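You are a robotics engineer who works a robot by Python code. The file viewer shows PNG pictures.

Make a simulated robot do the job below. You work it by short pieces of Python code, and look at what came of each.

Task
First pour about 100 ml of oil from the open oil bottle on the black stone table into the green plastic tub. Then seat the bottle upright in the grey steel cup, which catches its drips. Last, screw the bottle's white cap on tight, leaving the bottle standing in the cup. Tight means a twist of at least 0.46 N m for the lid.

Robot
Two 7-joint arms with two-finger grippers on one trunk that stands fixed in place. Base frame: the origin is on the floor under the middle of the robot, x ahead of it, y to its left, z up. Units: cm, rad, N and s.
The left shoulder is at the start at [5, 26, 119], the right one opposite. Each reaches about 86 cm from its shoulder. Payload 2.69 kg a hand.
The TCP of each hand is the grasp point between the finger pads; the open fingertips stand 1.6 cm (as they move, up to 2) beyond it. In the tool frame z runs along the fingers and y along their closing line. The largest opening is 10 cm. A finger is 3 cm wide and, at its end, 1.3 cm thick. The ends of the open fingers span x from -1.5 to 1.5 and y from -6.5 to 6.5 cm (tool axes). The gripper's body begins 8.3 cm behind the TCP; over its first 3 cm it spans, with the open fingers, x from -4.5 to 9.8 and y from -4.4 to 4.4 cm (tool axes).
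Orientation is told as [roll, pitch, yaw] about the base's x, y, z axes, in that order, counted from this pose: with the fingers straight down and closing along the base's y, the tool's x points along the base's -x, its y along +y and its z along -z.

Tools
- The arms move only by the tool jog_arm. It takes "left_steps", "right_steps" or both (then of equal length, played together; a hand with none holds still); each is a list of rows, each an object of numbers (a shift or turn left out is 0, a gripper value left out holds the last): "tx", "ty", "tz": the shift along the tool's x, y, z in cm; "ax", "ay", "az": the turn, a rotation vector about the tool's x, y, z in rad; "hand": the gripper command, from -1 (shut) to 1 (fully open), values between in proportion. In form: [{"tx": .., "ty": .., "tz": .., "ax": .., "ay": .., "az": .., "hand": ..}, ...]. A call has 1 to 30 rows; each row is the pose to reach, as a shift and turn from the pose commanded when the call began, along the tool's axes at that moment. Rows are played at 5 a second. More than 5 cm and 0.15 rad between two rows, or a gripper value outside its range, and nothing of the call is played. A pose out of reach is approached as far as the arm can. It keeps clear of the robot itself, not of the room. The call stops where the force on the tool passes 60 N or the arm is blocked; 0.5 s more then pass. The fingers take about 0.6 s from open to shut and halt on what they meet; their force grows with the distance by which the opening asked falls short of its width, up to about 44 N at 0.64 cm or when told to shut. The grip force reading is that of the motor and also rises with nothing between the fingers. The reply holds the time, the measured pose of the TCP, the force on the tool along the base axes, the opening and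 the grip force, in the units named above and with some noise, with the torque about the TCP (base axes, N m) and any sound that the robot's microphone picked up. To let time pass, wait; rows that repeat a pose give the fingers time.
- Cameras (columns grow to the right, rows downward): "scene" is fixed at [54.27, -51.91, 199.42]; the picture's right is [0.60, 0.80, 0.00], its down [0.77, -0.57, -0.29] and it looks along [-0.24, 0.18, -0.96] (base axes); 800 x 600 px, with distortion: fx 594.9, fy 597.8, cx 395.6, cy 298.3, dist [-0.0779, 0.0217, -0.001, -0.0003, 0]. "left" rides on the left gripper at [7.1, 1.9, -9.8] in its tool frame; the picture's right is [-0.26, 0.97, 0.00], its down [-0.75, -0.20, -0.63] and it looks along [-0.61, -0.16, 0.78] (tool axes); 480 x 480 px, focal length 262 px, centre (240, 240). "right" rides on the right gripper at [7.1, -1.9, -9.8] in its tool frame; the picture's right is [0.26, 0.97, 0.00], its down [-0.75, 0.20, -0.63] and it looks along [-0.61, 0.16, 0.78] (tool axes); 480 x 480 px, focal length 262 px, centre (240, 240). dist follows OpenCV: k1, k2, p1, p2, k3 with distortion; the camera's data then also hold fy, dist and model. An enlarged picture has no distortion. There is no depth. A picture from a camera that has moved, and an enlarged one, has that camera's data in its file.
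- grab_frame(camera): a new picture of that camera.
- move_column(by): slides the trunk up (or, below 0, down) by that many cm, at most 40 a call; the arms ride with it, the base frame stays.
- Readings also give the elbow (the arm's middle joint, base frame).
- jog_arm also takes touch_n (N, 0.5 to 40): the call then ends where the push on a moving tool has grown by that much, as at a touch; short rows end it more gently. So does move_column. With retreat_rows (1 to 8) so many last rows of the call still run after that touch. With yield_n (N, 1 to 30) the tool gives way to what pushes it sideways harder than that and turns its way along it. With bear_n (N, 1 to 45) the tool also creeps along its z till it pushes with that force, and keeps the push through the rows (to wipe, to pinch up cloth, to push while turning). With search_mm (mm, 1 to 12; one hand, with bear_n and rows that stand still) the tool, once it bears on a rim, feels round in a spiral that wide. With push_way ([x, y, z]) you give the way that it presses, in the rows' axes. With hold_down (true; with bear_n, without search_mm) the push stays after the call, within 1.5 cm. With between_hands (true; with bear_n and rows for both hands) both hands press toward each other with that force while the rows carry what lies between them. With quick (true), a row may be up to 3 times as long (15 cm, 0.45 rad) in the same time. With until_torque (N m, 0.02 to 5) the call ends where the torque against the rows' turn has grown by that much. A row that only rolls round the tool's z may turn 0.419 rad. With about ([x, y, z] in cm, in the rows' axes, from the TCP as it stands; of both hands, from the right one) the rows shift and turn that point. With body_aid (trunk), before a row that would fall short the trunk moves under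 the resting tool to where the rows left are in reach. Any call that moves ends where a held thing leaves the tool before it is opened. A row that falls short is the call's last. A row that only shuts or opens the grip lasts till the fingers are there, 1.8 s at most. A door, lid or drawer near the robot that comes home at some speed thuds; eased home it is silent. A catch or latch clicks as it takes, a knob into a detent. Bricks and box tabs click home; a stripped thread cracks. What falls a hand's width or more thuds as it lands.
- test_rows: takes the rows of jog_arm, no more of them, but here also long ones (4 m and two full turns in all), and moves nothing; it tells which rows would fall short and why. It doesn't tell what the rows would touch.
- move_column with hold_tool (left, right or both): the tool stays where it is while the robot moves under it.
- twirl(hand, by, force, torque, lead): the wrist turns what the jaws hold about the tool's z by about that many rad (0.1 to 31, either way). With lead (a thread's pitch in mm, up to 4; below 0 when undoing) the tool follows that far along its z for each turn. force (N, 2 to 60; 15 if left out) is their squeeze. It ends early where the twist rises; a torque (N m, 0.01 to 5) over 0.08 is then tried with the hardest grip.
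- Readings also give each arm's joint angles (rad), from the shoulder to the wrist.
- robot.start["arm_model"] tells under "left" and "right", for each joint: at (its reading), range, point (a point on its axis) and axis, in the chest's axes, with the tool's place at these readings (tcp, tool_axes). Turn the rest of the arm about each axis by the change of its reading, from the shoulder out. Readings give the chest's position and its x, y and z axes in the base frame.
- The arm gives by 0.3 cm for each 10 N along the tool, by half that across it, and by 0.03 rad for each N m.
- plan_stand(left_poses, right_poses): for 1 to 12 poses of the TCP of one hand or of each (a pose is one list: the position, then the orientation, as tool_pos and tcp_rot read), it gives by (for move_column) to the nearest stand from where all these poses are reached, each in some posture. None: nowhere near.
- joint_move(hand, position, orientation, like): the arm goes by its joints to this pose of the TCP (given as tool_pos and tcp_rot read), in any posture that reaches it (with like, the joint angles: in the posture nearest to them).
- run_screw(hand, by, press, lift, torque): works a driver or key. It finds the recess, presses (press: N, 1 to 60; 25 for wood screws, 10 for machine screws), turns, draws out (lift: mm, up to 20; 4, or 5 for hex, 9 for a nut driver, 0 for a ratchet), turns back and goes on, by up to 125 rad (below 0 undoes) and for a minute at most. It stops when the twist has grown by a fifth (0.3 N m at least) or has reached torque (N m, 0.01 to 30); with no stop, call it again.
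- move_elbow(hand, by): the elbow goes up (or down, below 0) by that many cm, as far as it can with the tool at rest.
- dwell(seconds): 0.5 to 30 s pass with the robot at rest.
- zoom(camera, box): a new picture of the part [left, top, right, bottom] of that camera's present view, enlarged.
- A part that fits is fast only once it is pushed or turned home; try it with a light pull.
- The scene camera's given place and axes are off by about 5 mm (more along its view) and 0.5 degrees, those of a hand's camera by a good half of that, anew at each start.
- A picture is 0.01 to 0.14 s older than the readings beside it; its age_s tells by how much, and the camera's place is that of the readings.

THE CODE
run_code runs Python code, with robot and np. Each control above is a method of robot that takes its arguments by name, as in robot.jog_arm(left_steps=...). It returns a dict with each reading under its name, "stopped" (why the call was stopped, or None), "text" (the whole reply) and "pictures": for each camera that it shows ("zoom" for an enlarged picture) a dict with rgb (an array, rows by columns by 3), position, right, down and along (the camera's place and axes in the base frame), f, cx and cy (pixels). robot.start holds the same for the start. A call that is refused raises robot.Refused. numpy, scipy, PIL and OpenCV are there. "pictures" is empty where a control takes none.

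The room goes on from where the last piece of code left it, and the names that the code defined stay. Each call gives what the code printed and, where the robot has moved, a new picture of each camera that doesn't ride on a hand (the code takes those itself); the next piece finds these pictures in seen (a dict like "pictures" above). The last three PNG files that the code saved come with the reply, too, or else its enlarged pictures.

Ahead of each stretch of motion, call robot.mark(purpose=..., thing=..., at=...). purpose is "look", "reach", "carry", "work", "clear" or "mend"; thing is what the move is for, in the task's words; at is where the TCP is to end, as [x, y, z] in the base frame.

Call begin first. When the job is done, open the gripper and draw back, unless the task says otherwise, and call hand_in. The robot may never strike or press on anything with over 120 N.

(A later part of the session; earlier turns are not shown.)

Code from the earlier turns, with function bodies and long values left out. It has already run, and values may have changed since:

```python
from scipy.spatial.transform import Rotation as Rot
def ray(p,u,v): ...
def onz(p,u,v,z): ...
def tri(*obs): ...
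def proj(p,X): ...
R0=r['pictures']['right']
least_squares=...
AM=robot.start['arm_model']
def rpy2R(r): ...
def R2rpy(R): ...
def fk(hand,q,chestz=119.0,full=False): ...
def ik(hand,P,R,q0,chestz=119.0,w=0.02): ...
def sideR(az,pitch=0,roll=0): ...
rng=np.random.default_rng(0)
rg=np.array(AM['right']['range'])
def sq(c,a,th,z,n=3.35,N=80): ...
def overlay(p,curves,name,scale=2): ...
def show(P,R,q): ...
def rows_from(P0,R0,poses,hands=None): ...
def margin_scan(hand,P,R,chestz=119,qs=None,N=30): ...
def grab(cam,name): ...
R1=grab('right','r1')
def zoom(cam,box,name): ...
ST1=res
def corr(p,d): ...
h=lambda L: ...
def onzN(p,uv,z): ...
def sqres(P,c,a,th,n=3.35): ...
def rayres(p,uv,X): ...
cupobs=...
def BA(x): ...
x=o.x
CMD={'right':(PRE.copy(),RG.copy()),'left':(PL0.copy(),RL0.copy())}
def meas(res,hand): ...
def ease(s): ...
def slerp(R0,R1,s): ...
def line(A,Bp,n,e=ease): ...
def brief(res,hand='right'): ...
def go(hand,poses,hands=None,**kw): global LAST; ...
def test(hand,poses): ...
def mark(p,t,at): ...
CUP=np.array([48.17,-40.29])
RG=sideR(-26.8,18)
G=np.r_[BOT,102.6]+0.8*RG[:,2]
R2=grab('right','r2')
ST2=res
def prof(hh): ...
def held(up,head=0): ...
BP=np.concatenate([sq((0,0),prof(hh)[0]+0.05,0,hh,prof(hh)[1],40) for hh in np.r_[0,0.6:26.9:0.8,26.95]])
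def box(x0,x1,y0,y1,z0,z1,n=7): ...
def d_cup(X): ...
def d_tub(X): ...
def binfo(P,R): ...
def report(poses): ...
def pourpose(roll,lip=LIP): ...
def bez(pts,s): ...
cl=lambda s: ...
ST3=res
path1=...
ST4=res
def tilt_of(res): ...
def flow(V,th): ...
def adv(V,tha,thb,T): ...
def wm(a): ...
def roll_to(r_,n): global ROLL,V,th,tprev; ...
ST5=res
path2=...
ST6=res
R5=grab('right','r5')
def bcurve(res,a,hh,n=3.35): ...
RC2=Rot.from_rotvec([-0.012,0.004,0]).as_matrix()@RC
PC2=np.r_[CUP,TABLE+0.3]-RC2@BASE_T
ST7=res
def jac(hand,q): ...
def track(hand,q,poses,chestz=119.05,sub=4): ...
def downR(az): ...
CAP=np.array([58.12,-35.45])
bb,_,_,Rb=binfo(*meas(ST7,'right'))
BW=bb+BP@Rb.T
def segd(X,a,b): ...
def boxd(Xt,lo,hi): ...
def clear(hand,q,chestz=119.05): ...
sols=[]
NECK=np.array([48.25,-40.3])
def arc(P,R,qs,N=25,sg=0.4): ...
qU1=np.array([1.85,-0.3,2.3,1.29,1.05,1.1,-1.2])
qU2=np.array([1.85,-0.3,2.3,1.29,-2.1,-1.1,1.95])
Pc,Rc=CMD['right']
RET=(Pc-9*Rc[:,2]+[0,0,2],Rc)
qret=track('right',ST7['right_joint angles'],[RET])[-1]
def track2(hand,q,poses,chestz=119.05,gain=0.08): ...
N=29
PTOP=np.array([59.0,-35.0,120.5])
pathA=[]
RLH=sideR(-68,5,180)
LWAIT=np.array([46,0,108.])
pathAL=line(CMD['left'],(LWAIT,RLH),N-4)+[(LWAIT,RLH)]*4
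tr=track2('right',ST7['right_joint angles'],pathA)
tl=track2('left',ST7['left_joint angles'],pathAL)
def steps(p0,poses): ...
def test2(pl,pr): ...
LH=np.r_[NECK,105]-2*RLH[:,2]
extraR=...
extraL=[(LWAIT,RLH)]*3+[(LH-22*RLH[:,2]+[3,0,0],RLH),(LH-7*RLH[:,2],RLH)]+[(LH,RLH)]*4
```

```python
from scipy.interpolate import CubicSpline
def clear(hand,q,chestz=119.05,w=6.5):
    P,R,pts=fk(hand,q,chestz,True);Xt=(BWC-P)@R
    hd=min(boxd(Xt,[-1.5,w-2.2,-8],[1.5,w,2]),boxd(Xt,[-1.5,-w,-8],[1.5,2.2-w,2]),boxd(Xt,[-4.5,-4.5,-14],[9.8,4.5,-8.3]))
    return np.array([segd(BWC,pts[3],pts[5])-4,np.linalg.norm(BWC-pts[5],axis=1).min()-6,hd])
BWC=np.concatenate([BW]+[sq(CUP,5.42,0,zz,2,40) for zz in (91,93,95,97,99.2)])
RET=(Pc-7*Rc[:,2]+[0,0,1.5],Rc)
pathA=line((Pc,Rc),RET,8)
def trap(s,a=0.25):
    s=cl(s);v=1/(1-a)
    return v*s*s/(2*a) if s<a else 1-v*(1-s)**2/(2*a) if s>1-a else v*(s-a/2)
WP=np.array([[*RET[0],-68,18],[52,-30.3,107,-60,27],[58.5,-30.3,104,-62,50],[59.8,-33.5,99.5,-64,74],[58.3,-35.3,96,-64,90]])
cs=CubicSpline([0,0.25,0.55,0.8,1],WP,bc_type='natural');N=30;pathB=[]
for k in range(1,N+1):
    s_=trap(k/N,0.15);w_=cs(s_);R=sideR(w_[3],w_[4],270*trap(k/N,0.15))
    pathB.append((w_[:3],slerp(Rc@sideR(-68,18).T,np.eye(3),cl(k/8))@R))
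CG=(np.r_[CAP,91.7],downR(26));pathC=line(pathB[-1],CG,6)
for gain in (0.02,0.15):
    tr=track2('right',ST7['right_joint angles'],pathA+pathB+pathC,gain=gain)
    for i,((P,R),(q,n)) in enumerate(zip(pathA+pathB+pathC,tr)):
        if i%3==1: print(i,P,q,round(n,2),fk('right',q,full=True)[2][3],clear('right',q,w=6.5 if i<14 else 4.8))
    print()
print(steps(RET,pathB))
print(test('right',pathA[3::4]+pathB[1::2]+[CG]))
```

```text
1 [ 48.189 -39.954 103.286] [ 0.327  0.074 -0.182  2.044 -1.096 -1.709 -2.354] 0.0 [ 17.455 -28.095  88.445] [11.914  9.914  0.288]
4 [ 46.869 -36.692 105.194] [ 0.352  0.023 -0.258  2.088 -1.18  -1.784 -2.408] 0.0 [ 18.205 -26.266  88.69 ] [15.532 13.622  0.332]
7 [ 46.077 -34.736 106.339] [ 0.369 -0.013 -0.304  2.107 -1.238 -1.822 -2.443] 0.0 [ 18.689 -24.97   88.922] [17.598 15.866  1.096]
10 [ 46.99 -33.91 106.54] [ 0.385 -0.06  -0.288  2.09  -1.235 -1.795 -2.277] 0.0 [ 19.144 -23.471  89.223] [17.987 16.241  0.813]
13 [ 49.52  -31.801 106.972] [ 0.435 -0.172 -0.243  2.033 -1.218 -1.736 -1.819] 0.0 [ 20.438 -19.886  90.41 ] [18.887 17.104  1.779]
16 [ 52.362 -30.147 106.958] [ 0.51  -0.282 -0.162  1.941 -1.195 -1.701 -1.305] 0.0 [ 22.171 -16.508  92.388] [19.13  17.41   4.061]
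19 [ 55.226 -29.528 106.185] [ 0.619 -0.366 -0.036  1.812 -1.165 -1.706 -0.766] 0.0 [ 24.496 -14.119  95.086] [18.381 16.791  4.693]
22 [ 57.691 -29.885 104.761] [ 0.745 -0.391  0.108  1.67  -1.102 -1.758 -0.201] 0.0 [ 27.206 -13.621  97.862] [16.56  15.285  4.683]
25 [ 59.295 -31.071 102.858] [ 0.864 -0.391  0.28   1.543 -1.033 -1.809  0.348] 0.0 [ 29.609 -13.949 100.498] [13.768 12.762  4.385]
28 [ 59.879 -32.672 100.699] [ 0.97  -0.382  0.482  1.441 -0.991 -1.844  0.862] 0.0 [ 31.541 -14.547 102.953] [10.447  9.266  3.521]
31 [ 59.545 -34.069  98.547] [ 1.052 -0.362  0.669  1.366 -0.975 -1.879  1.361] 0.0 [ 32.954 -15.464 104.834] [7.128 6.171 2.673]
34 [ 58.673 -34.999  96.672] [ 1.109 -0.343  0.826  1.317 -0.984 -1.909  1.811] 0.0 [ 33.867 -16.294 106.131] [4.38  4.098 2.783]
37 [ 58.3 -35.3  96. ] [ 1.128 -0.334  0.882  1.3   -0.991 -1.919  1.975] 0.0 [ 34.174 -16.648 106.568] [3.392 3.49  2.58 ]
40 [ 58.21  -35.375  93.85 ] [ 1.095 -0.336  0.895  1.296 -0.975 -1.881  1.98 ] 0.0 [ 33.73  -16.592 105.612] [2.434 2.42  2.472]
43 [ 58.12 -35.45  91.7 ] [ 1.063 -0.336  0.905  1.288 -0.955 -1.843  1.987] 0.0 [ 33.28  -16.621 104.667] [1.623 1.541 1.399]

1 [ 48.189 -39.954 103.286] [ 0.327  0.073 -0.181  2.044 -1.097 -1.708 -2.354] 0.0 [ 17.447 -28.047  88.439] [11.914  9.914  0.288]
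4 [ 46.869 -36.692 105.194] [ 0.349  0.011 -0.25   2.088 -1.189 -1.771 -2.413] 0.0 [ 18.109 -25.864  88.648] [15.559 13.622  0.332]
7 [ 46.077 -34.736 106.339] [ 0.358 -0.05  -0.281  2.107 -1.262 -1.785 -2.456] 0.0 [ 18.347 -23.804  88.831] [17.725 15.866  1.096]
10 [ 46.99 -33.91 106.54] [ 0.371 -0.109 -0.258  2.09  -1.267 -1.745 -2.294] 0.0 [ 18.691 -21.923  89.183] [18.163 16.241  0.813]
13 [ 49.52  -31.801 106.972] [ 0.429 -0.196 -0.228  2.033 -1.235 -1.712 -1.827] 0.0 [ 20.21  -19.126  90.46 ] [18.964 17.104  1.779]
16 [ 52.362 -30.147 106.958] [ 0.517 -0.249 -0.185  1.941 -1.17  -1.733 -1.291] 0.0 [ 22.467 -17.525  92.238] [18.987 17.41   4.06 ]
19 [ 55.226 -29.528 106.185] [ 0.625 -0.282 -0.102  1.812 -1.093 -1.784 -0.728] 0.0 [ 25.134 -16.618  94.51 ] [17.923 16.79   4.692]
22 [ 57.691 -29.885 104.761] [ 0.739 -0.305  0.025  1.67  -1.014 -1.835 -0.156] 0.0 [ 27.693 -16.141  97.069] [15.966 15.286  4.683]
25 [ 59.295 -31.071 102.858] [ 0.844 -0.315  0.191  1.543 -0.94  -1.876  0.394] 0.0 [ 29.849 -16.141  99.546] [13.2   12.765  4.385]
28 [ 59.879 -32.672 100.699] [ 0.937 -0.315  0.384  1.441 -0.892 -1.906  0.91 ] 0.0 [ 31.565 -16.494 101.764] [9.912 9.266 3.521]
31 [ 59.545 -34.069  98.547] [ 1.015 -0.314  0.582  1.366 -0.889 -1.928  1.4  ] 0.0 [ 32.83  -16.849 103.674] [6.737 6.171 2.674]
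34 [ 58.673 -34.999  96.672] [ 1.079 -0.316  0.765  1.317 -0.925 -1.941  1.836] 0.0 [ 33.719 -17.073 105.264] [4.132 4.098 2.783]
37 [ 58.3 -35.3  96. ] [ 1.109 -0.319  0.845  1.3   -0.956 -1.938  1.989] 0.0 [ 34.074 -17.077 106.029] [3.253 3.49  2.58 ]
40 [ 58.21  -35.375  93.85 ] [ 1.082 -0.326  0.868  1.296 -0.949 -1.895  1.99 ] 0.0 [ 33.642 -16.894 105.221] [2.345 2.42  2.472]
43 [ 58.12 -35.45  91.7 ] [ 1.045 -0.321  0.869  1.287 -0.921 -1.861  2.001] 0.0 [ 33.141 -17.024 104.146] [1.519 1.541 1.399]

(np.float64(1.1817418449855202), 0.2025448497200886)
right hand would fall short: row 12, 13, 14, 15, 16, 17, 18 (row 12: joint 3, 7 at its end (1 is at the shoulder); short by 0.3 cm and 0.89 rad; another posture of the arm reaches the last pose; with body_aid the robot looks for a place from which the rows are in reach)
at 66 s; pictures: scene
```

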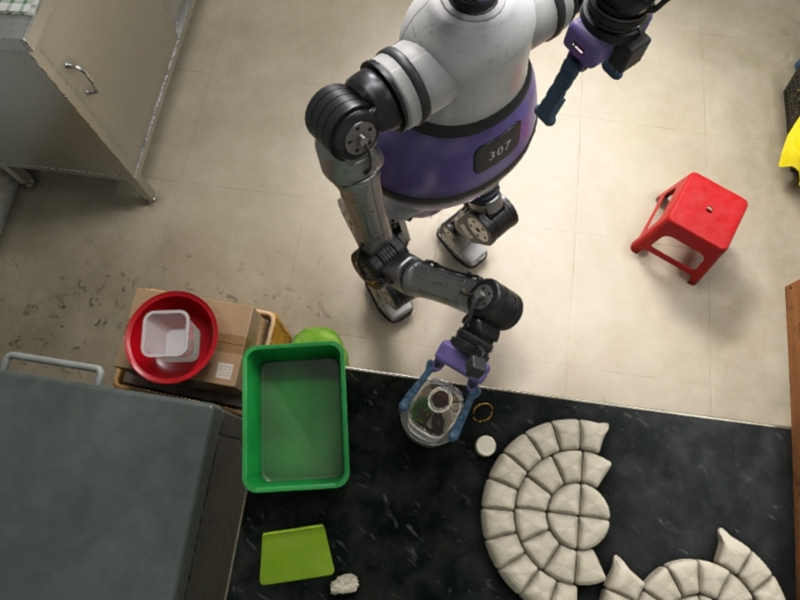

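```python
def rows_from(P0,R0,poses,hands=None):
    out=[];prev=np.zeros(3)
    for i,(P,R) in enumerate(poses):
        t=R0.T@(np.array(P)-P0);a=Rot.from_matrix(R0.T@R).as_rotvec();n=np.linalg.norm(a)
        if n>1e-9: a=min((a*(1+k*2*np.pi/n) for k in (-1,0,1)),key=lambda v:np.linalg.norm(v-prev))
        prev=a
        d=dict(tx=float(t[0]),ty=float(t[1]),tz=float(t[2]),ax=float(a[0]),ay=float(a[1]),az=float(a[2]))
        if hands is not None and hands[i] is not None: d['hand']=float(hands[i])
        out.append(d)
    return out
print(test('right',pathA[3::4]+pathB[1::2]+[CG]))
def leanR(al,lean,laz):  # tool x at azimuth al, fingers leaning by lean deg toward azimuth laz
    a=np.radians(laz);return Rot.from_rotvec(np.radians(lean)*np.array([np.sin(a),-np.cos(a),0])).as_matrix()@downR(al)
pre=pathA[7:]+pathB[2::3]+[CG]
for xo,lean in ((0,0),(2,0),(3,8),(4,12)):
    ex=[(np.r_[CAP,96],downR(26)),(np.r_[CAP+[xo*.7,-xo*.4],104],leanR(60,lean*.7,-50)),(np.r_[CAP+[xo,-xo*.7],112],leanR(110,lean,-50)),(np.r_[CAP+[xo-1,-1-xo*.7],119],leanR(160,lean*.7,-50)),(np.r_[NECK+[6,1],122.5],downR(220)),(np.r_[NECK,121],downR(270)),(np.r_[NECK,117],downR(270)),(np.r_[NECK,117],downR(140)),(np.r_[NECK,117],downR(0))]
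    print(xo,lean,len(pre),test('right',pre+ex))
    for q,n in track2('right',tr[-1][0],[p for a,b in zip([CG]+ex,ex) for p in line(a,b,6)])[5::6]: print(q,round(n,2),fk('right',q,full=True)[2][3],clear('right',q,w=4.8))
```

```text
every row is in reach
0 0 12 right hand would fall short: row 19, 20, 21 (row 19: joint 2, 6 at its end (1 is at the shoulder); short by 2.1 cm and 0.0 rad; another posture of the arm reaches the last pose; with body_aid the robot looks for a place from which the rows are in reach)
[ 1.108 -0.32   0.849  1.308 -0.96  -1.939  1.981] 0.0 [ 34.049 -17.037 106.002] [3.108 3.284 2.352]
[ 1.308 -0.351  0.938  1.296 -1.152 -1.997  1.321] 0.02 [ 35.768 -16.173 111.938] [5.855 5.875 1.872]
[ 1.56  -0.371  1.107  1.218 -1.391 -1.997  0.416] 0.0 [ 36.41  -15.692 119.552] [10.987 11.956  2.264]
[ 1.783 -0.351  1.268  1.136 -1.601 -1.994 -0.473] 0.0 [ 35.812 -16.45  126.25 ] [15.903 17.73   4.168]
[ 1.944 -0.333  1.429  1.173 -1.81  -1.943 -1.609] 0.0 [ 34.542 -17.081 130.868] [18.64  20.215  3.934]
[ 2.246 -0.391  1.858  1.476 -2.177 -1.645 -2.566] 0.96 [ 29.731 -15.179 138.089] [19.8   18.117  1.788]
[ 2.322 -0.387  2.063  1.554 -2.263 -1.463 -2.523] 0.0 [ 28.458 -15.175 139.632] [16.362 14.362  0.946]
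[ 2.314 -0.391  2.051  1.554 -2.253 -1.47  -0.259] 0.0 [ 28.582 -15.051 139.424] [16.363 14.363  0.948]
[ 2.312 -0.391  2.048  1.554 -2.251 -1.471  2.183] 0.02 [ 28.623 -15.048 139.374] [16.357 14.357  1.015]
2 0 12 right hand would fall short: row 19, 20, 21 (row 19: joint 2, 6 at its end (1 is at the shoulder); short by 2.1 cm and 0.0 rad; another posture of the arm reaches the last pose; with body_aid the robot looks for a place from which the rows are in reach)
[ 1.108 -0.32   0.849  1.308 -0.96  -1.939  1.981] 0.0 [ 34.049 -17.037 106.002] [3.108 3.284 2.352]
[ 1.315 -0.295  0.914  1.21  -1.098 -1.996  1.366] 0.0 [ 36.305 -17.93  112.072] [5.538 6.661 2.652]
[ 1.563 -0.284  1.078  1.083 -1.319 -1.996  0.48 ] 0.0 [ 37.178 -18.437 119.694] [ 9.992 12.701  3.601]
[ 1.78  -0.263  1.25   0.994 -1.54  -1.995 -0.408] 0.0 [ 36.522 -19.252 126.346] [14.792 18.267  6.332]
[ 1.925 -0.33   1.396  1.173 -1.785 -1.961 -1.613] 0.0 [ 34.754 -17.16  130.387] [18.424 20.215  3.934]
[ 2.138 -0.391  1.699  1.478 -2.072 -1.733 -2.622] 1.96 [ 31.504 -15.24  135.58 ] [19.137 17.961  1.567]
[ 2.322 -0.387  2.063  1.554 -2.262 -1.463 -2.523] 0.0 [ 28.463 -15.171 139.623] [16.362 14.362  0.946]
[ 2.314 -0.391  2.051  1.554 -2.253 -1.47  -0.259] 0.0 [ 28.582 -15.05  139.423] [16.363 14.363  0.948]
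[ 2.312 -0.391  2.048  1.554 -2.251 -1.471  2.183] 0.02 [ 28.624 -15.048 139.374] [16.357 14.357  1.015]
3 8 12 right hand would fall short: row 19, 20, 21 (row 19: joint 2, 6 at its end (1 is at the shoulder); short by 3.0 cm and 0.0 rad; another posture of the arm reaches the last pose; with body_aid the robot looks for a place from which the rows are in reach)
[ 1.108 -0.32   0.849  1.308 -0.96  -1.939  1.981] 0.0 [ 34.049 -17.037 106.002] [3.108 3.284 2.352]
[ 1.23  -0.27   0.759  1.255 -0.981 -1.989  1.405] 0.0 [ 35.806 -18.514 109.615] [5.587 6.519 2.727]
[ 1.433 -0.261  0.829  1.154 -1.129 -1.997  0.506] 0.0 [ 37.144 -18.905 115.913] [ 9.282 12.381  4.337]
[ 1.686 -0.253  1.054  1.026 -1.385 -1.996 -0.407] 0.0 [ 37.056 -19.423 123.718] [13.822 18.151  7.598]
[ 1.892 -0.324  1.336  1.173 -1.739 -1.993 -1.62 ] 0.0 [ 35.125 -17.346 129.521] [18.016 20.215  3.934]
[ 2.1   -0.391  1.644  1.478 -2.038 -1.764 -2.638] 2.15 [ 32.057 -15.251 134.668] [18.895 17.957  1.546]
[ 2.323 -0.387  2.064  1.554 -2.263 -1.462 -2.522] 0.0 [ 28.452 -15.181 139.642] [16.362 14.362  0.946]
[ 2.314 -0.391  2.051  1.554 -2.253 -1.47  -0.259] 0.0 [ 28.581 -15.052 139.426] [16.363 14.363  0.948]
[ 2.312 -0.391  2.048  1.554 -2.251 -1.471  2.183] 0.02 [ 28.623 -15.048 139.374] [16.357 14.357  1.015]
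4 12 12 right hand would fall short: row 19, 20, 21 (row 19: joint 2, 6 at its end (1 is at the shoulder); short by 3.0 cm and 0.0 rad; another posture of the arm reaches the last pose; with body_aid the robot looks for a place from which the rows are in reach)
[ 1.108 -0.32   0.849  1.308 -0.96  -1.939  1.981] 0.0 [ 34.049 -17.037 106.002] [3.108 3.284 2.352]
[ 1.216 -0.265  0.731  1.256 -0.964 -1.953  1.418] 0.0 [ 35.708 -18.641 109.204] [5.728 6.628 2.992]
[ 1.373 -0.212  0.693  1.156 -1.003 -1.995  0.55 ] 0.0 [ 37.197 -20.299 114.105] [ 8.442 12.318  5.118]
[ 1.641 -0.218  0.946  1.007 -1.281 -1.996 -0.381] 0.0 [ 37.409 -20.45  122.461] [12.884 18.183  8.798]
[ 1.89  -0.323  1.332  1.173 -1.736 -1.995 -1.621] 0.0 [ 35.147 -17.358 129.469] [17.99  20.215  3.934]
[ 2.098 -0.391  1.642  1.478 -2.036 -1.766 -2.639] 2.15 [ 32.084 -15.251 134.621] [18.882 17.957  1.546]
[ 2.323 -0.386  2.065  1.554 -2.264 -1.462 -2.522] 0.0 [ 28.443 -15.189 139.656] [16.362 14.362  0.946]
[ 2.314 -0.391  2.051  1.554 -2.253 -1.47  -0.259] 0.0 [ 28.579 -15.053 139.428] [16.363 14.363  0.948]
[ 2.312 -0.391  2.048  1.554 -2.251 -1.471  2.183] 0.02 [ 28.623 -15.048 139.374] [16.357 14.357  1.015]
at 66 s; pictures: scene
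```

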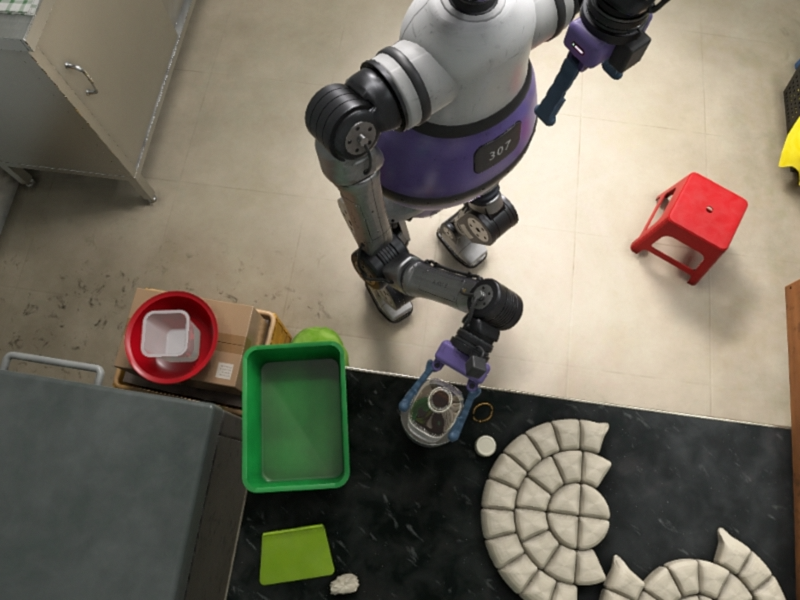

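```python
RET=(Pc-7.5*Rc[:,2]+[0,0,1.3],Rc)
pathA=[(Pc,Rc)]+line((Pc,Rc),RET,8)
mark('clear','oil bottle',RET[0])
res=go('right',pathA,[1]*9);brief(res);ST8=res
R7=grab('right','r7');SZ11=zoom('scene',[390,370,530,475],'sz11')
o=[]
for i in range(60):
    q,e=ik('right',np.r_[NECK,122],downR(200),rng.uniform(rg[:,0],rg[:,1]))
    if e<0.05:o.append(q)
o.sort(key=lambda q:-np.min(np.minimum(q-rg[:,0],rg[:,1]-q)[:6]))
for q in o[:12]:print(q,fk('right',q,full=True)[2][3])
```

```text
clock: 69.0
right_tool_pos: [45.7, -34.15, 106.27]
right_tcp_rot: [0.034, 1.264, 1.991]
right_ft_force: [-0.2, -0.4, 0.0]
right_torque: [-0.02, 0.03, -0.03]
right_gripper_width: 9.98
right_grasp_force: 0.1
right_joint angles: [0.358, -0.045, -0.305, 2.112, -1.271, -1.806, -2.452]
right_elbow: [18.4, -23.8, 89.12]
right joints allow a turn about the tool's z of: [0.175, -0.524]
chest position: [0.07, 0.02, 119.01]
[-0.715  2.202  1.031  1.453  2.018 -1.81   0.084] [ 19.457 -51.627 134.078]
[-0.457  2.369  0.559  1.453  2.27  -1.604 -0.049] [ 17.277 -48.263 140.136]
[ 2.369  0.957 -2.021  1.453  1.98  -1.845  0.101] [ 19.901 -51.946 133.067]
[-0.417  2.421  0.463  1.453  2.337 -1.559 -0.09 ] [ 16.928 -47.098 141.489]
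[-0.816  2.173  1.189  1.453  1.952 -1.872  0.112] [ 20.248 -52.144 132.31 ]
[-0.383  2.482  0.364  1.453 -0.728  1.512  3.002] [ 16.64  -45.655 142.902]
[-0.376  2.496  0.343  1.453  2.431 -1.501 -0.151] [ 16.585 -45.314 143.206]
[-0.944  2.152  1.381  1.453 -1.264  1.944 -3.002] [ 21.231 -52.5   130.289]
[-0.944  2.152  1.381  1.453 -1.264  1.944 -3.002] [ 21.231 -52.5   130.288]
[-0.944  2.152  1.381  1.453 -1.264  1.944 -3.002] [ 21.231 -52.5   130.288]
[-0.944  2.152  1.381  1.453 -1.264  1.944 -3.002] [ 21.232 -52.5   130.287]
[-0.944  2.152  1.381  1.453 -1.264  1.944 -3.002] [ 21.232 -52.5   130.286]
at 69 s; pictures: scene, r7.png, sz11.png
```

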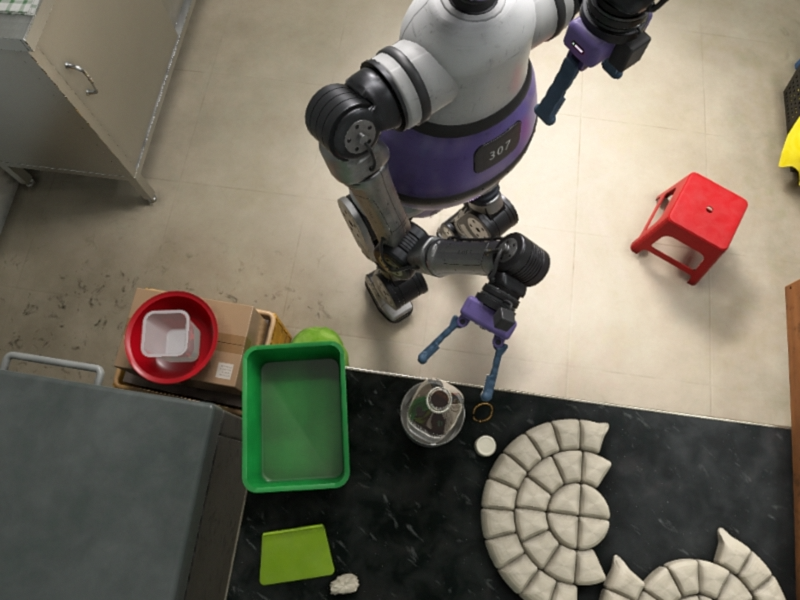

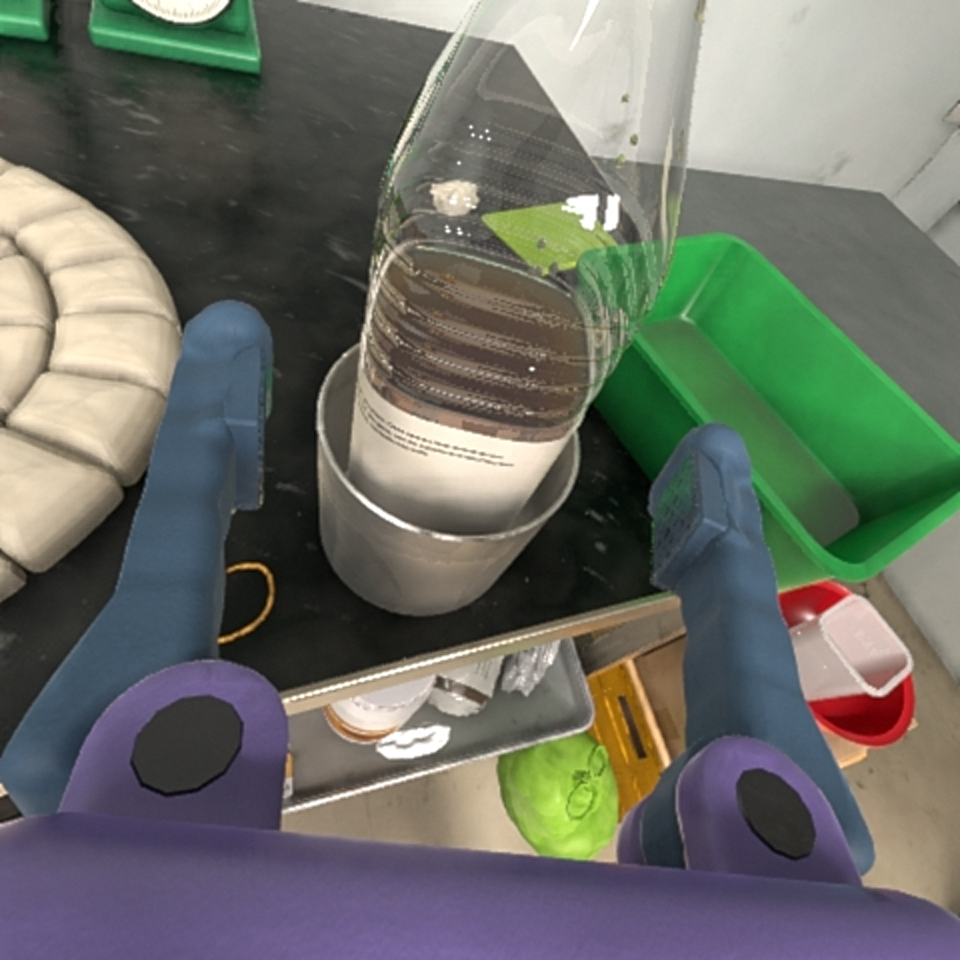

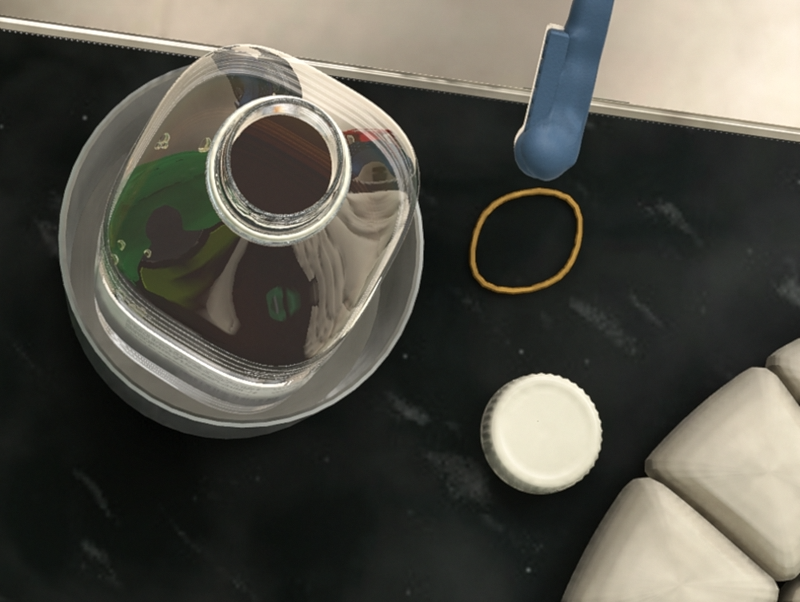

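```python
WP=np.array([[*RET[0],-68,18],[51.8,-29.6,107,-60,27],[58.5,-30.0,104,-62,50],[59.8,-33.5,99.8,-64,74],[58.3,-35.3,96.3,-64,90]])
cs=CubicSpline([0,0.25,0.55,0.8,1],WP,bc_type='natural');N=30;pathB=[]
for k in range(1,N+1):
    s_=trap(k/N,0.15);w_=cs(s_);R=sideR(w_[3],w_[4],270*s_)
    pathB.append((w_[:3],slerp(Rc@sideR(-68,18).T,np.eye(3),cl(k/8))@R))
tr=track2('right',ST8['right_joint angles'],pathB)
cmin=np.min([clear('right',q,w=6.5 if i<12 else 4.8) for i,(q,n) in enumerate(tr)],0);print(cmin)
t=test('right',pathB);print(t);assert t.startswith('every') and cmin.min()>0.9
mark('reach','white cap',[*CAP,92])
res=go('right',pathB,[1]*10+[0.12]*20,quick=True);brief(res);ST9=res
print(clear('right',res['right_joint angles'],w=4.8))
R8=grab('right','r8');SZ12=zoom('scene',[370,320,570,470],'sz12');LZ8=zoom('left',[40,130,240,330],'lz8')
```

```text
[3.385 3.567 1.228]
every row is in reach
clock: 75.4
right_tool_pos: [58.18, -35.29, 96.38]
right_tcp_rot: [0.001, 0.0, -2.692]
right_ft_force: [0.5, -0.6, -0.2]
right_torque: [0.0, -0.01, -0.02]
right_gripper_width: 5.55
right_grasp_force: 0.1
right_joint angles: [1.115, -0.321, 0.843, 1.306, -0.962, -1.943, 1.988]
right_elbow: [34.3, -17.19, 106.09]
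right joints allow a turn about the tool's z of: [1.047, -5.061]
chest position: [0.07, 0.03, 119.0]
[3.453 3.501 2.531]
at 75 s; pictures: scene, r8.png, sz12.png, lz8.png
```

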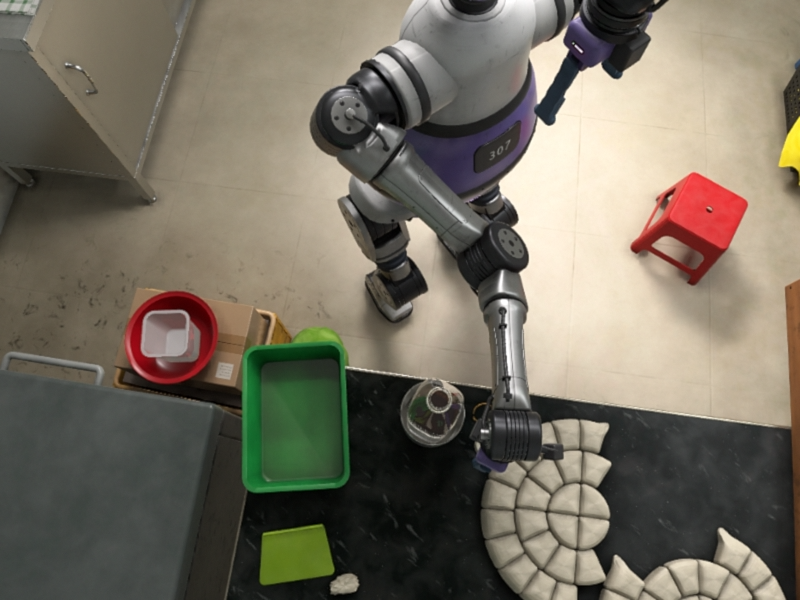

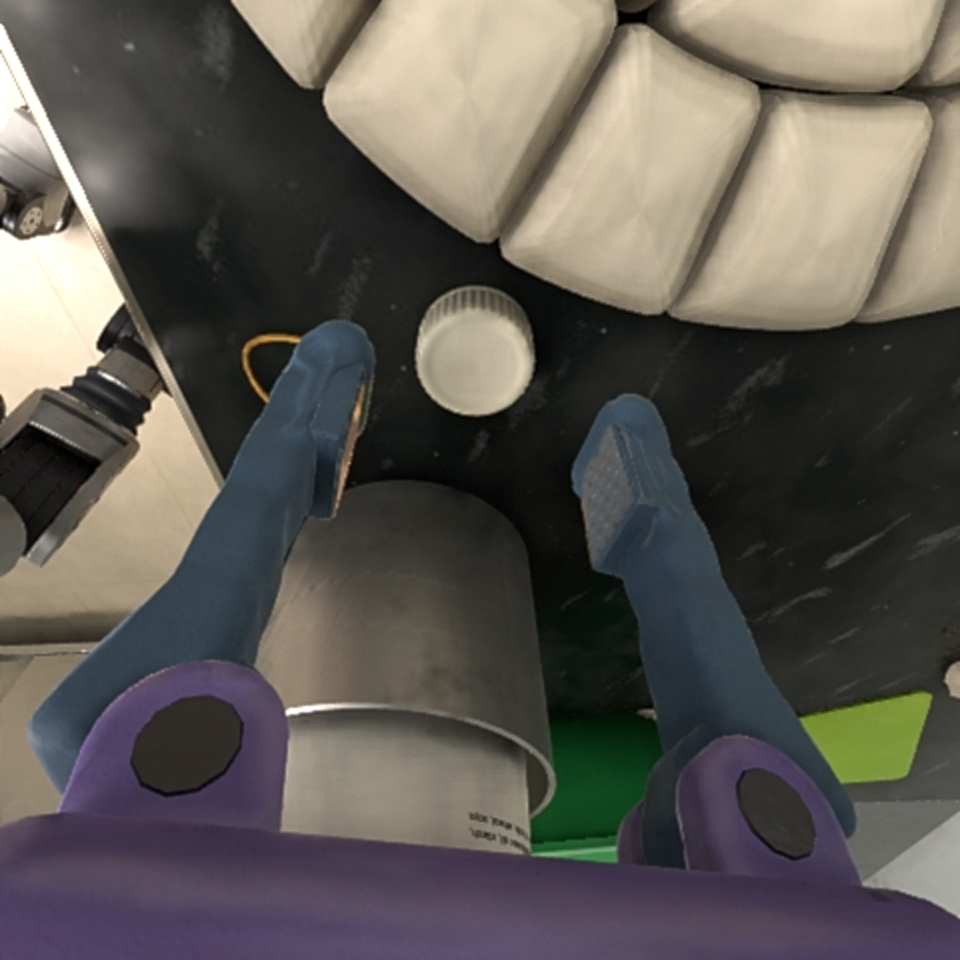

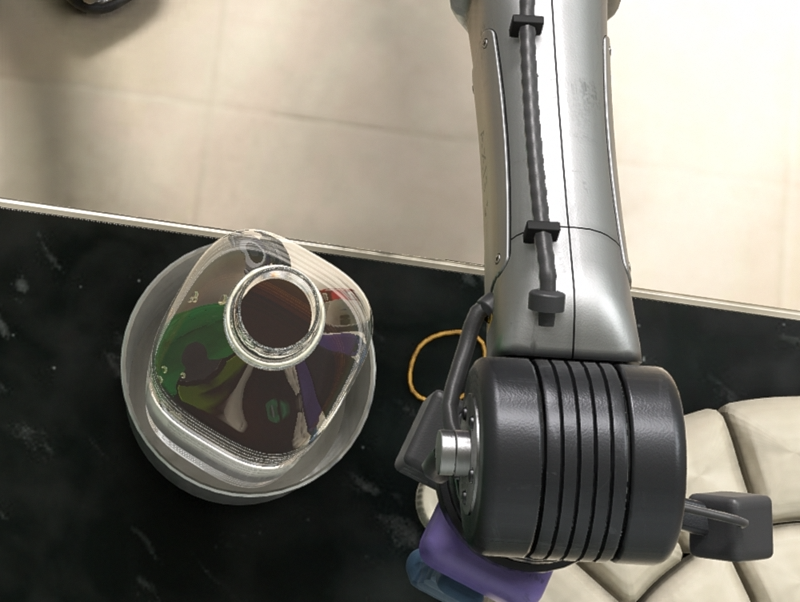

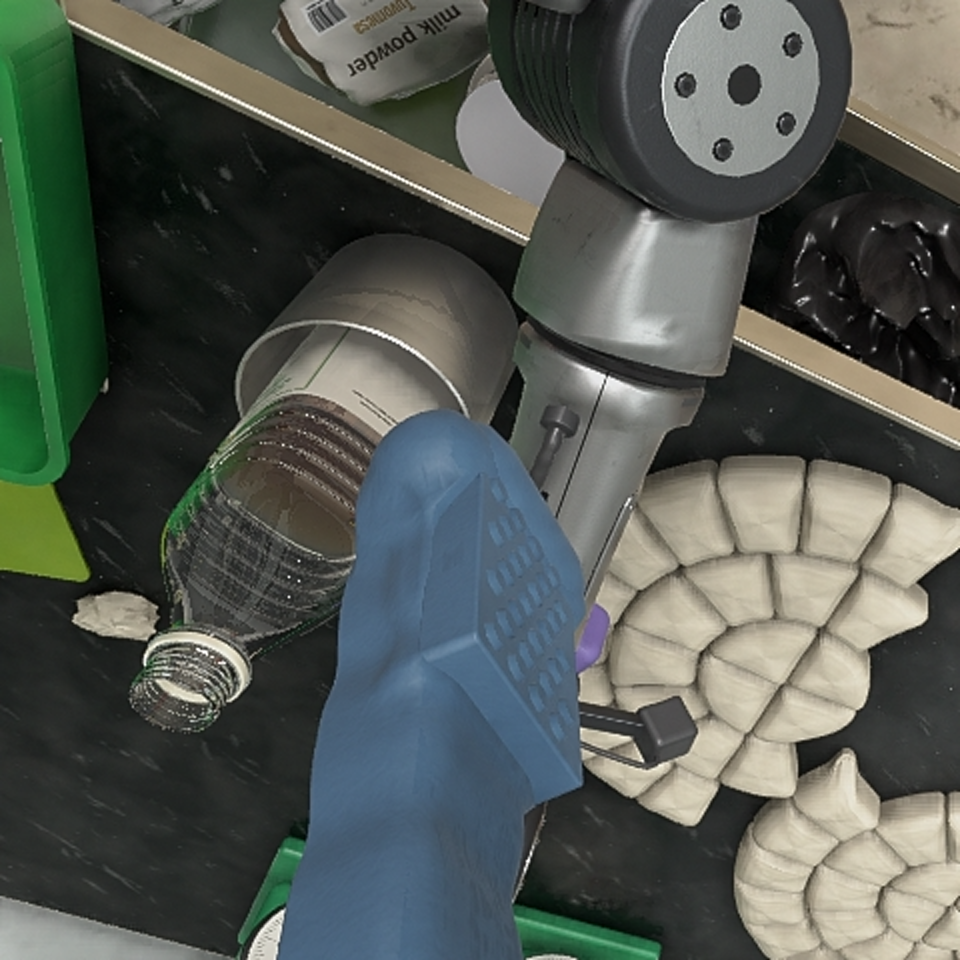

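```python
RZ8=zoom('right',[188,110,288,210],'rz8');LZ9=zoom('left',[50,240,130,320],'lz9');RZ9=zoom('right',[110,230,310,430],'rz9')
```

```text
at 75 s; pictures: rz8.png, lz9.png, rz9.png
```

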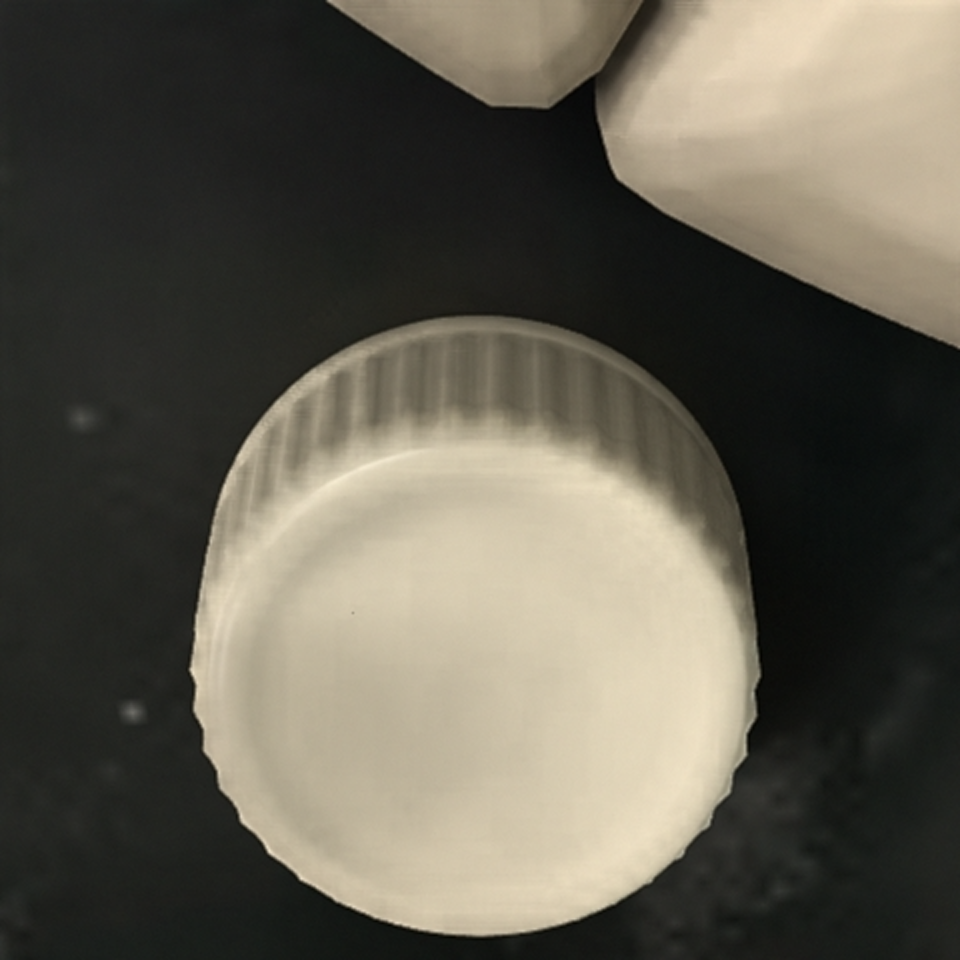

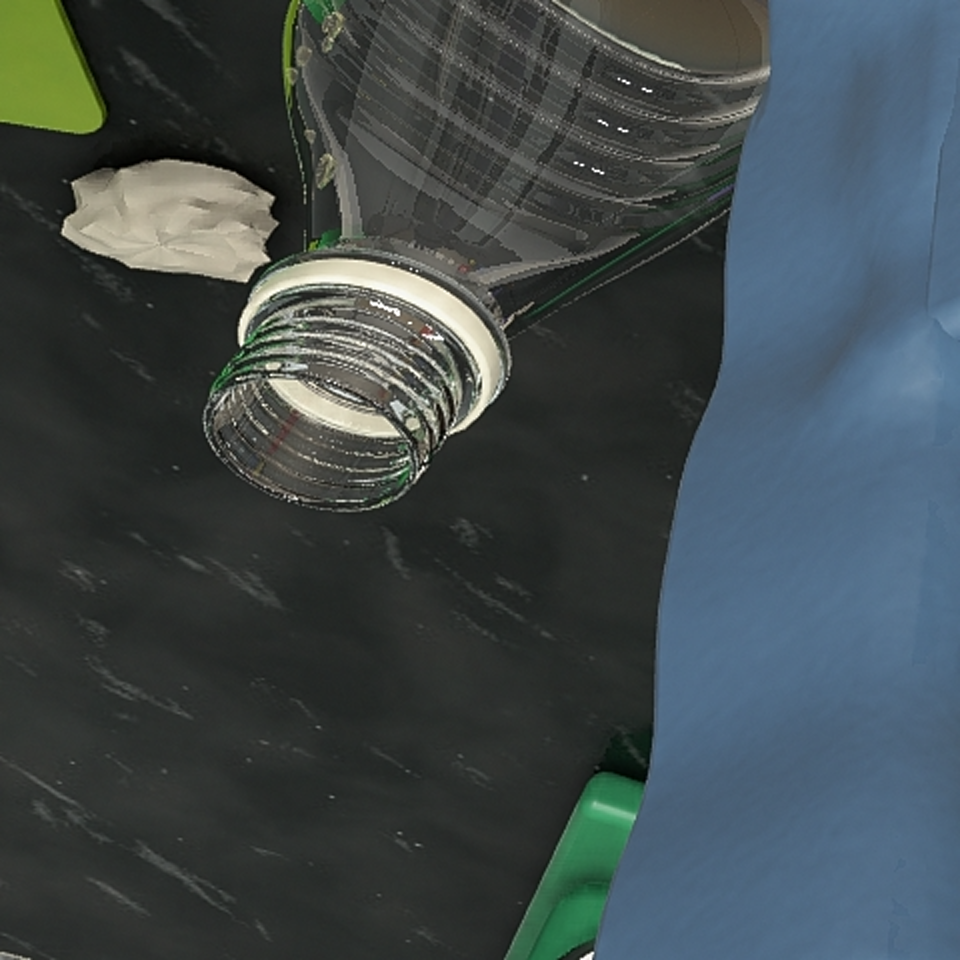

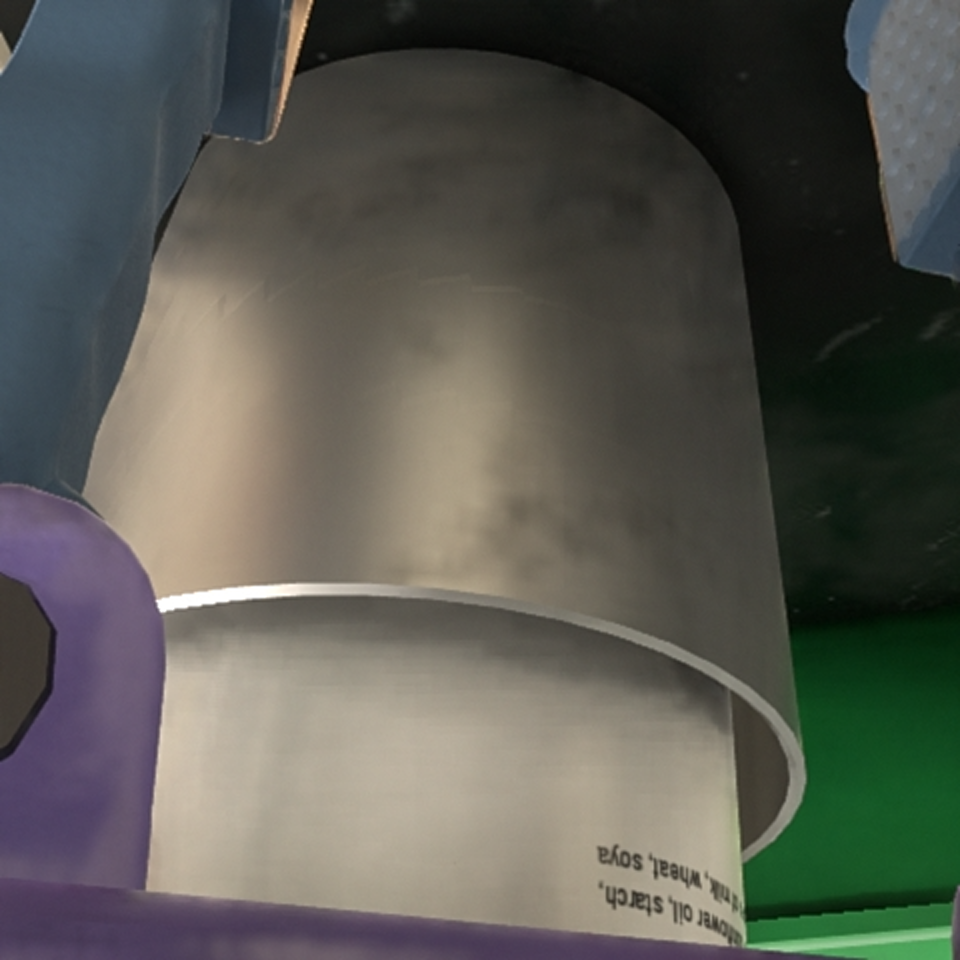

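```python
cupobs+= [('r',RZ9,h([(165,604),(240,593),(330,589),(420,593),(520,607),(610,630),(690,661),(750,698),(785,738),(798,780),(785,820),(750,853)])),
 ('r',R7,h([(318,410),(326,375),(324,450),(350,490),(400,522),(460,537),(510,535),(550,515),(575,480)]))]
capbot=h([(222,505),(250,437),(300,378),(370,337),(440,318),(480,315),(540,322),(610,350),(680,402),(720,455),(738,505)])
captop=h([(191,670),(203,750),(240,822),(300,881),(380,921),(480,937),(570,923),(650,882),(710,825),(747,755),(760,680)])
ptsobs2={'sp1':[('s',SZ11,(557,348.5)),('r',RZ8,h((83,418)))],'sp2':[('s',SZ11,(497,362)),('r',RZ8,h((133,712)))],'sp3':[('s',SZ11,(528,569.5)),('r',R8,h((604,330)))],
'neck':[('s',SZ11,(282.5,161.5)),('l',LZ9,h((314,438)))]}
def BA2(x):
    r=list(BA(x[:40]));D={'s':x[0:6],'l':x[6:12],'r':x[12:18]}
    cx,cy,rr,zb,zt=x[40:45];c=np.array([cx,cy]);p=corr(RZ8,D['r'])
    r+=list((np.linalg.norm(onzN(p,capbot,zb)[:,:2]-c,axis=1)-rr+0.03)/0.04)+list((np.linalg.norm(onzN(p,captop,zt)[:,:2]-c,axis=1)-rr)/0.04)
    p=corr(SZ11,D['s'])
    r+=list((np.linalg.norm(onzN(p,[(603,433),(544,373.5),(544,493),(586,391)],zt)[:,:2]-c,axis=1)-rr)/0.04)+list((np.linalg.norm(onzN(p,[(481,434)],zb)[:,:2]-c,axis=1)-rr+0.03)/0.04)
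    for i,(k,ob) in enumerate(ptsobs2.items()):
        X=x[45+3*i:48+3*i]
        for cc,p,uv in ob: r+=list(rayres(corr(p,D[cc]),uv,X)/0.06)
        if k!='neck': r.append((X[2]-zb)/0.03)
    r.append((x[33]-0.08-zb)/0.05)
    return np.array(r)
o=least_squares(BA2,np.r_[x[:40],58.1,-35.45,1.85,89.85,91.6,56,-33,89.85,55,-35,89.85,61,-38,89.85,48.3,-40.3,117]);x2=o.x;print(o.cost,len(o.fun));sd=np.sqrt(np.diag(np.linalg.inv(o.jac.T@o.jac)))
for n,a,b in (('s',0,6),('l',6,12),('r',12,18),('cup',18,22),('bottle',22,28),('hinge',28,31),('mouth0',37,40),('cap',40,45),('neck',54,57)): print(n,x2[a:b],sd[a:b])
D={'s':x2[0:6],'l':x2[6:12],'r':x2[12:18]}
```

```text
143.91871791840558 227
s [-0.789 -0.475 -0.585  0.007  0.004  0.007] [0.234 0.273 0.387 0.003 0.003 0.003]
l [-0.043  0.026 -0.265  0.004  0.002  0.006] [0.04  0.061 0.089 0.002 0.001 0.002]
r [-0.037  0.265  0.256  0.001 -0.002 -0.004] [0.038 0.047 0.067 0.002 0.001 0.002]
cup [ 48.022 -40.258  99.369   5.291] [0.027 0.027 0.037 0.013]
bottle [ 55.475 -51.21    3.983   1.096 103.355  95.408] [0.062 0.053 0.023 0.018 0.065 0.116]
hinge [ 1.1    3.153 -7.493] [0.092 0.042 0.053]
mouth0 [ 55.477 -51.293 116.887] [0.097 0.096 0.117]
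cap [ 58.06  -35.37    1.806  89.52   91.477] [0.042 0.037 0.016 0.09  0.085]
neck [ 48.182 -40.376 117.283] [0.067 0.067 0.096]
at 75 s; pictures: none, as the robot has not moved
```

```python
print([(i,round(v,1)) for i,v in enumerate(o.fun) if abs(v)>2.3])
o=least_squares(BA2,x2,loss='cauchy',f_scale=1.5);x2=o.x;print(o.cost)
print([(i,round(v,1)) for i,v in enumerate(o.fun) if abs(v)>2.3])
for n,a,b in (('s',0,6),('l',6,12),('r',12,18),('cup',18,22),('bottle',22,28),('hinge',28,31),('mouth0',37,40),('cap',40,45),('neck',54,57)): print(n,x2[a:b])
D={'s':x2[0:6],'l':x2[6:12],'r':x2[12:18]}
for p,st in ((R0,robot.start),(R1,ST1),(R2,ST2),(R5,ST6),(R7,ST8),(R8,ST9),(RZ8,ST9)):
    P,R=meas(st,'right');print(R.T@(p['position']-P),R.T@p['along'])
```

```text
[(79, np.float64(2.8)), (83, np.float64(-2.8)), (98, np.float64(-2.5)), (99, np.float64(-3.1)), (199, np.float64(-2.8)), (200, np.float64(5.4)), (202, np.float64(2.9)), (203, np.float64(-6.0)), (206, np.float64(-5.4)), (209, np.float64(4.9))]
50.89083857207136
[(79, np.float64(2.9)), (82, np.float64(-2.5)), (83, np.float64(-3.2)), (98, np.float64(-3.1)), (99, np.float64(-3.8)), (199, np.float64(-7.2)), (203, np.float64(-13.3)), (206, np.float64(-12.9))]
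s [-0.447 -0.844 -0.743  0.003 -0.001  0.004]
l [-0.056 -0.008 -0.33   0.004  0.003  0.004]
r [-0.043  0.228  0.202  0.    -0.002 -0.004]
cup [ 48.02  -40.252  99.38    5.305]
bottle [ 55.52  -51.187   3.99    1.101 103.335  95.406]
hinge [ 1.124  3.171 -7.505]
mouth0 [ 55.495 -51.234 116.958]
cap [ 58.088 -35.349   1.841  89.734  91.395]
neck [ 48.154 -40.323 117.362]
[ 7.06 -1.98 -9.69] [-0.609  0.164  0.776]
[ 7.002 -1.827 -9.768] [-0.609  0.162  0.777]
[ 7.16  -1.897 -9.711] [-0.608  0.163  0.777]
[ 7.154 -1.788 -9.801] [-0.607  0.164  0.777]
[ 7.166 -1.981 -9.637] [-0.608  0.164  0.777]
[ 7.287 -1.815 -9.772] [-0.606  0.167  0.778]
[ 7.287 -1.815 -9.772] [-0.606  0.167  0.778]
at 75 s; pictures: none, as the robot has not moved
```

```python
CAP=np.array([58.02,-35.36]);CG=(np.r_[CAP,91.95],downR(26))
mark('reach','white cap',CG[0])
res=go('right',line(CMD['right'],CG,8),touch_n=4);brief(res);print(res['stopped'])
if res['stopped'] is None:
    res=go('right',[CG],[-1]);brief(res)
ST10=res
R9=grab('right','r9');RZ10=zoom('right',[160,130,320,290],'rz10')
```

```text
clock: 77.8
right_tool_pos: [58.0, -35.4, 92.01]
right_tcp_rot: [0.001, 0.0, -2.69]
right_ft_force: [-0.3, 0.4, -0.3]
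right_torque: [-0.02, 0.04, -0.01]
right_gripper_width: 5.55
right_grasp_force: 0.1
right_joint angles: [1.045, -0.328, 0.867, 1.302, -0.929, -1.866, 1.995]
right_elbow: [33.43, -16.42, 104.12]
right joints allow a turn about the tool's z of: [1.047, -5.061]
chest position: [0.07, 0.02, 119.0]
None
clock: 78.9
right_tool_pos: [58.01, -35.4, 92.04]
right_tcp_rot: [0.001, 0.0, -2.69]
right_ft_force: [-1.0, 0.5, 0.0]
right_mean force: [0.18, -0.15, 0.16]
right_torque: [0.01, 0.01, 0.01]
right_gripper_width: 3.65
right_grasp_force: 43.8
right_joint angles: [1.047, -0.328, 0.867, 1.302, -0.929, -1.866, 1.995]
right_elbow: [33.04, -16.83, 104.3]
right joints allow a turn about the tool's z of: [1.047, -5.061]
chest position: [0.07, 0.02, 119.0]
at 79 s; pictures: scene, r9.png, rz10.png
```

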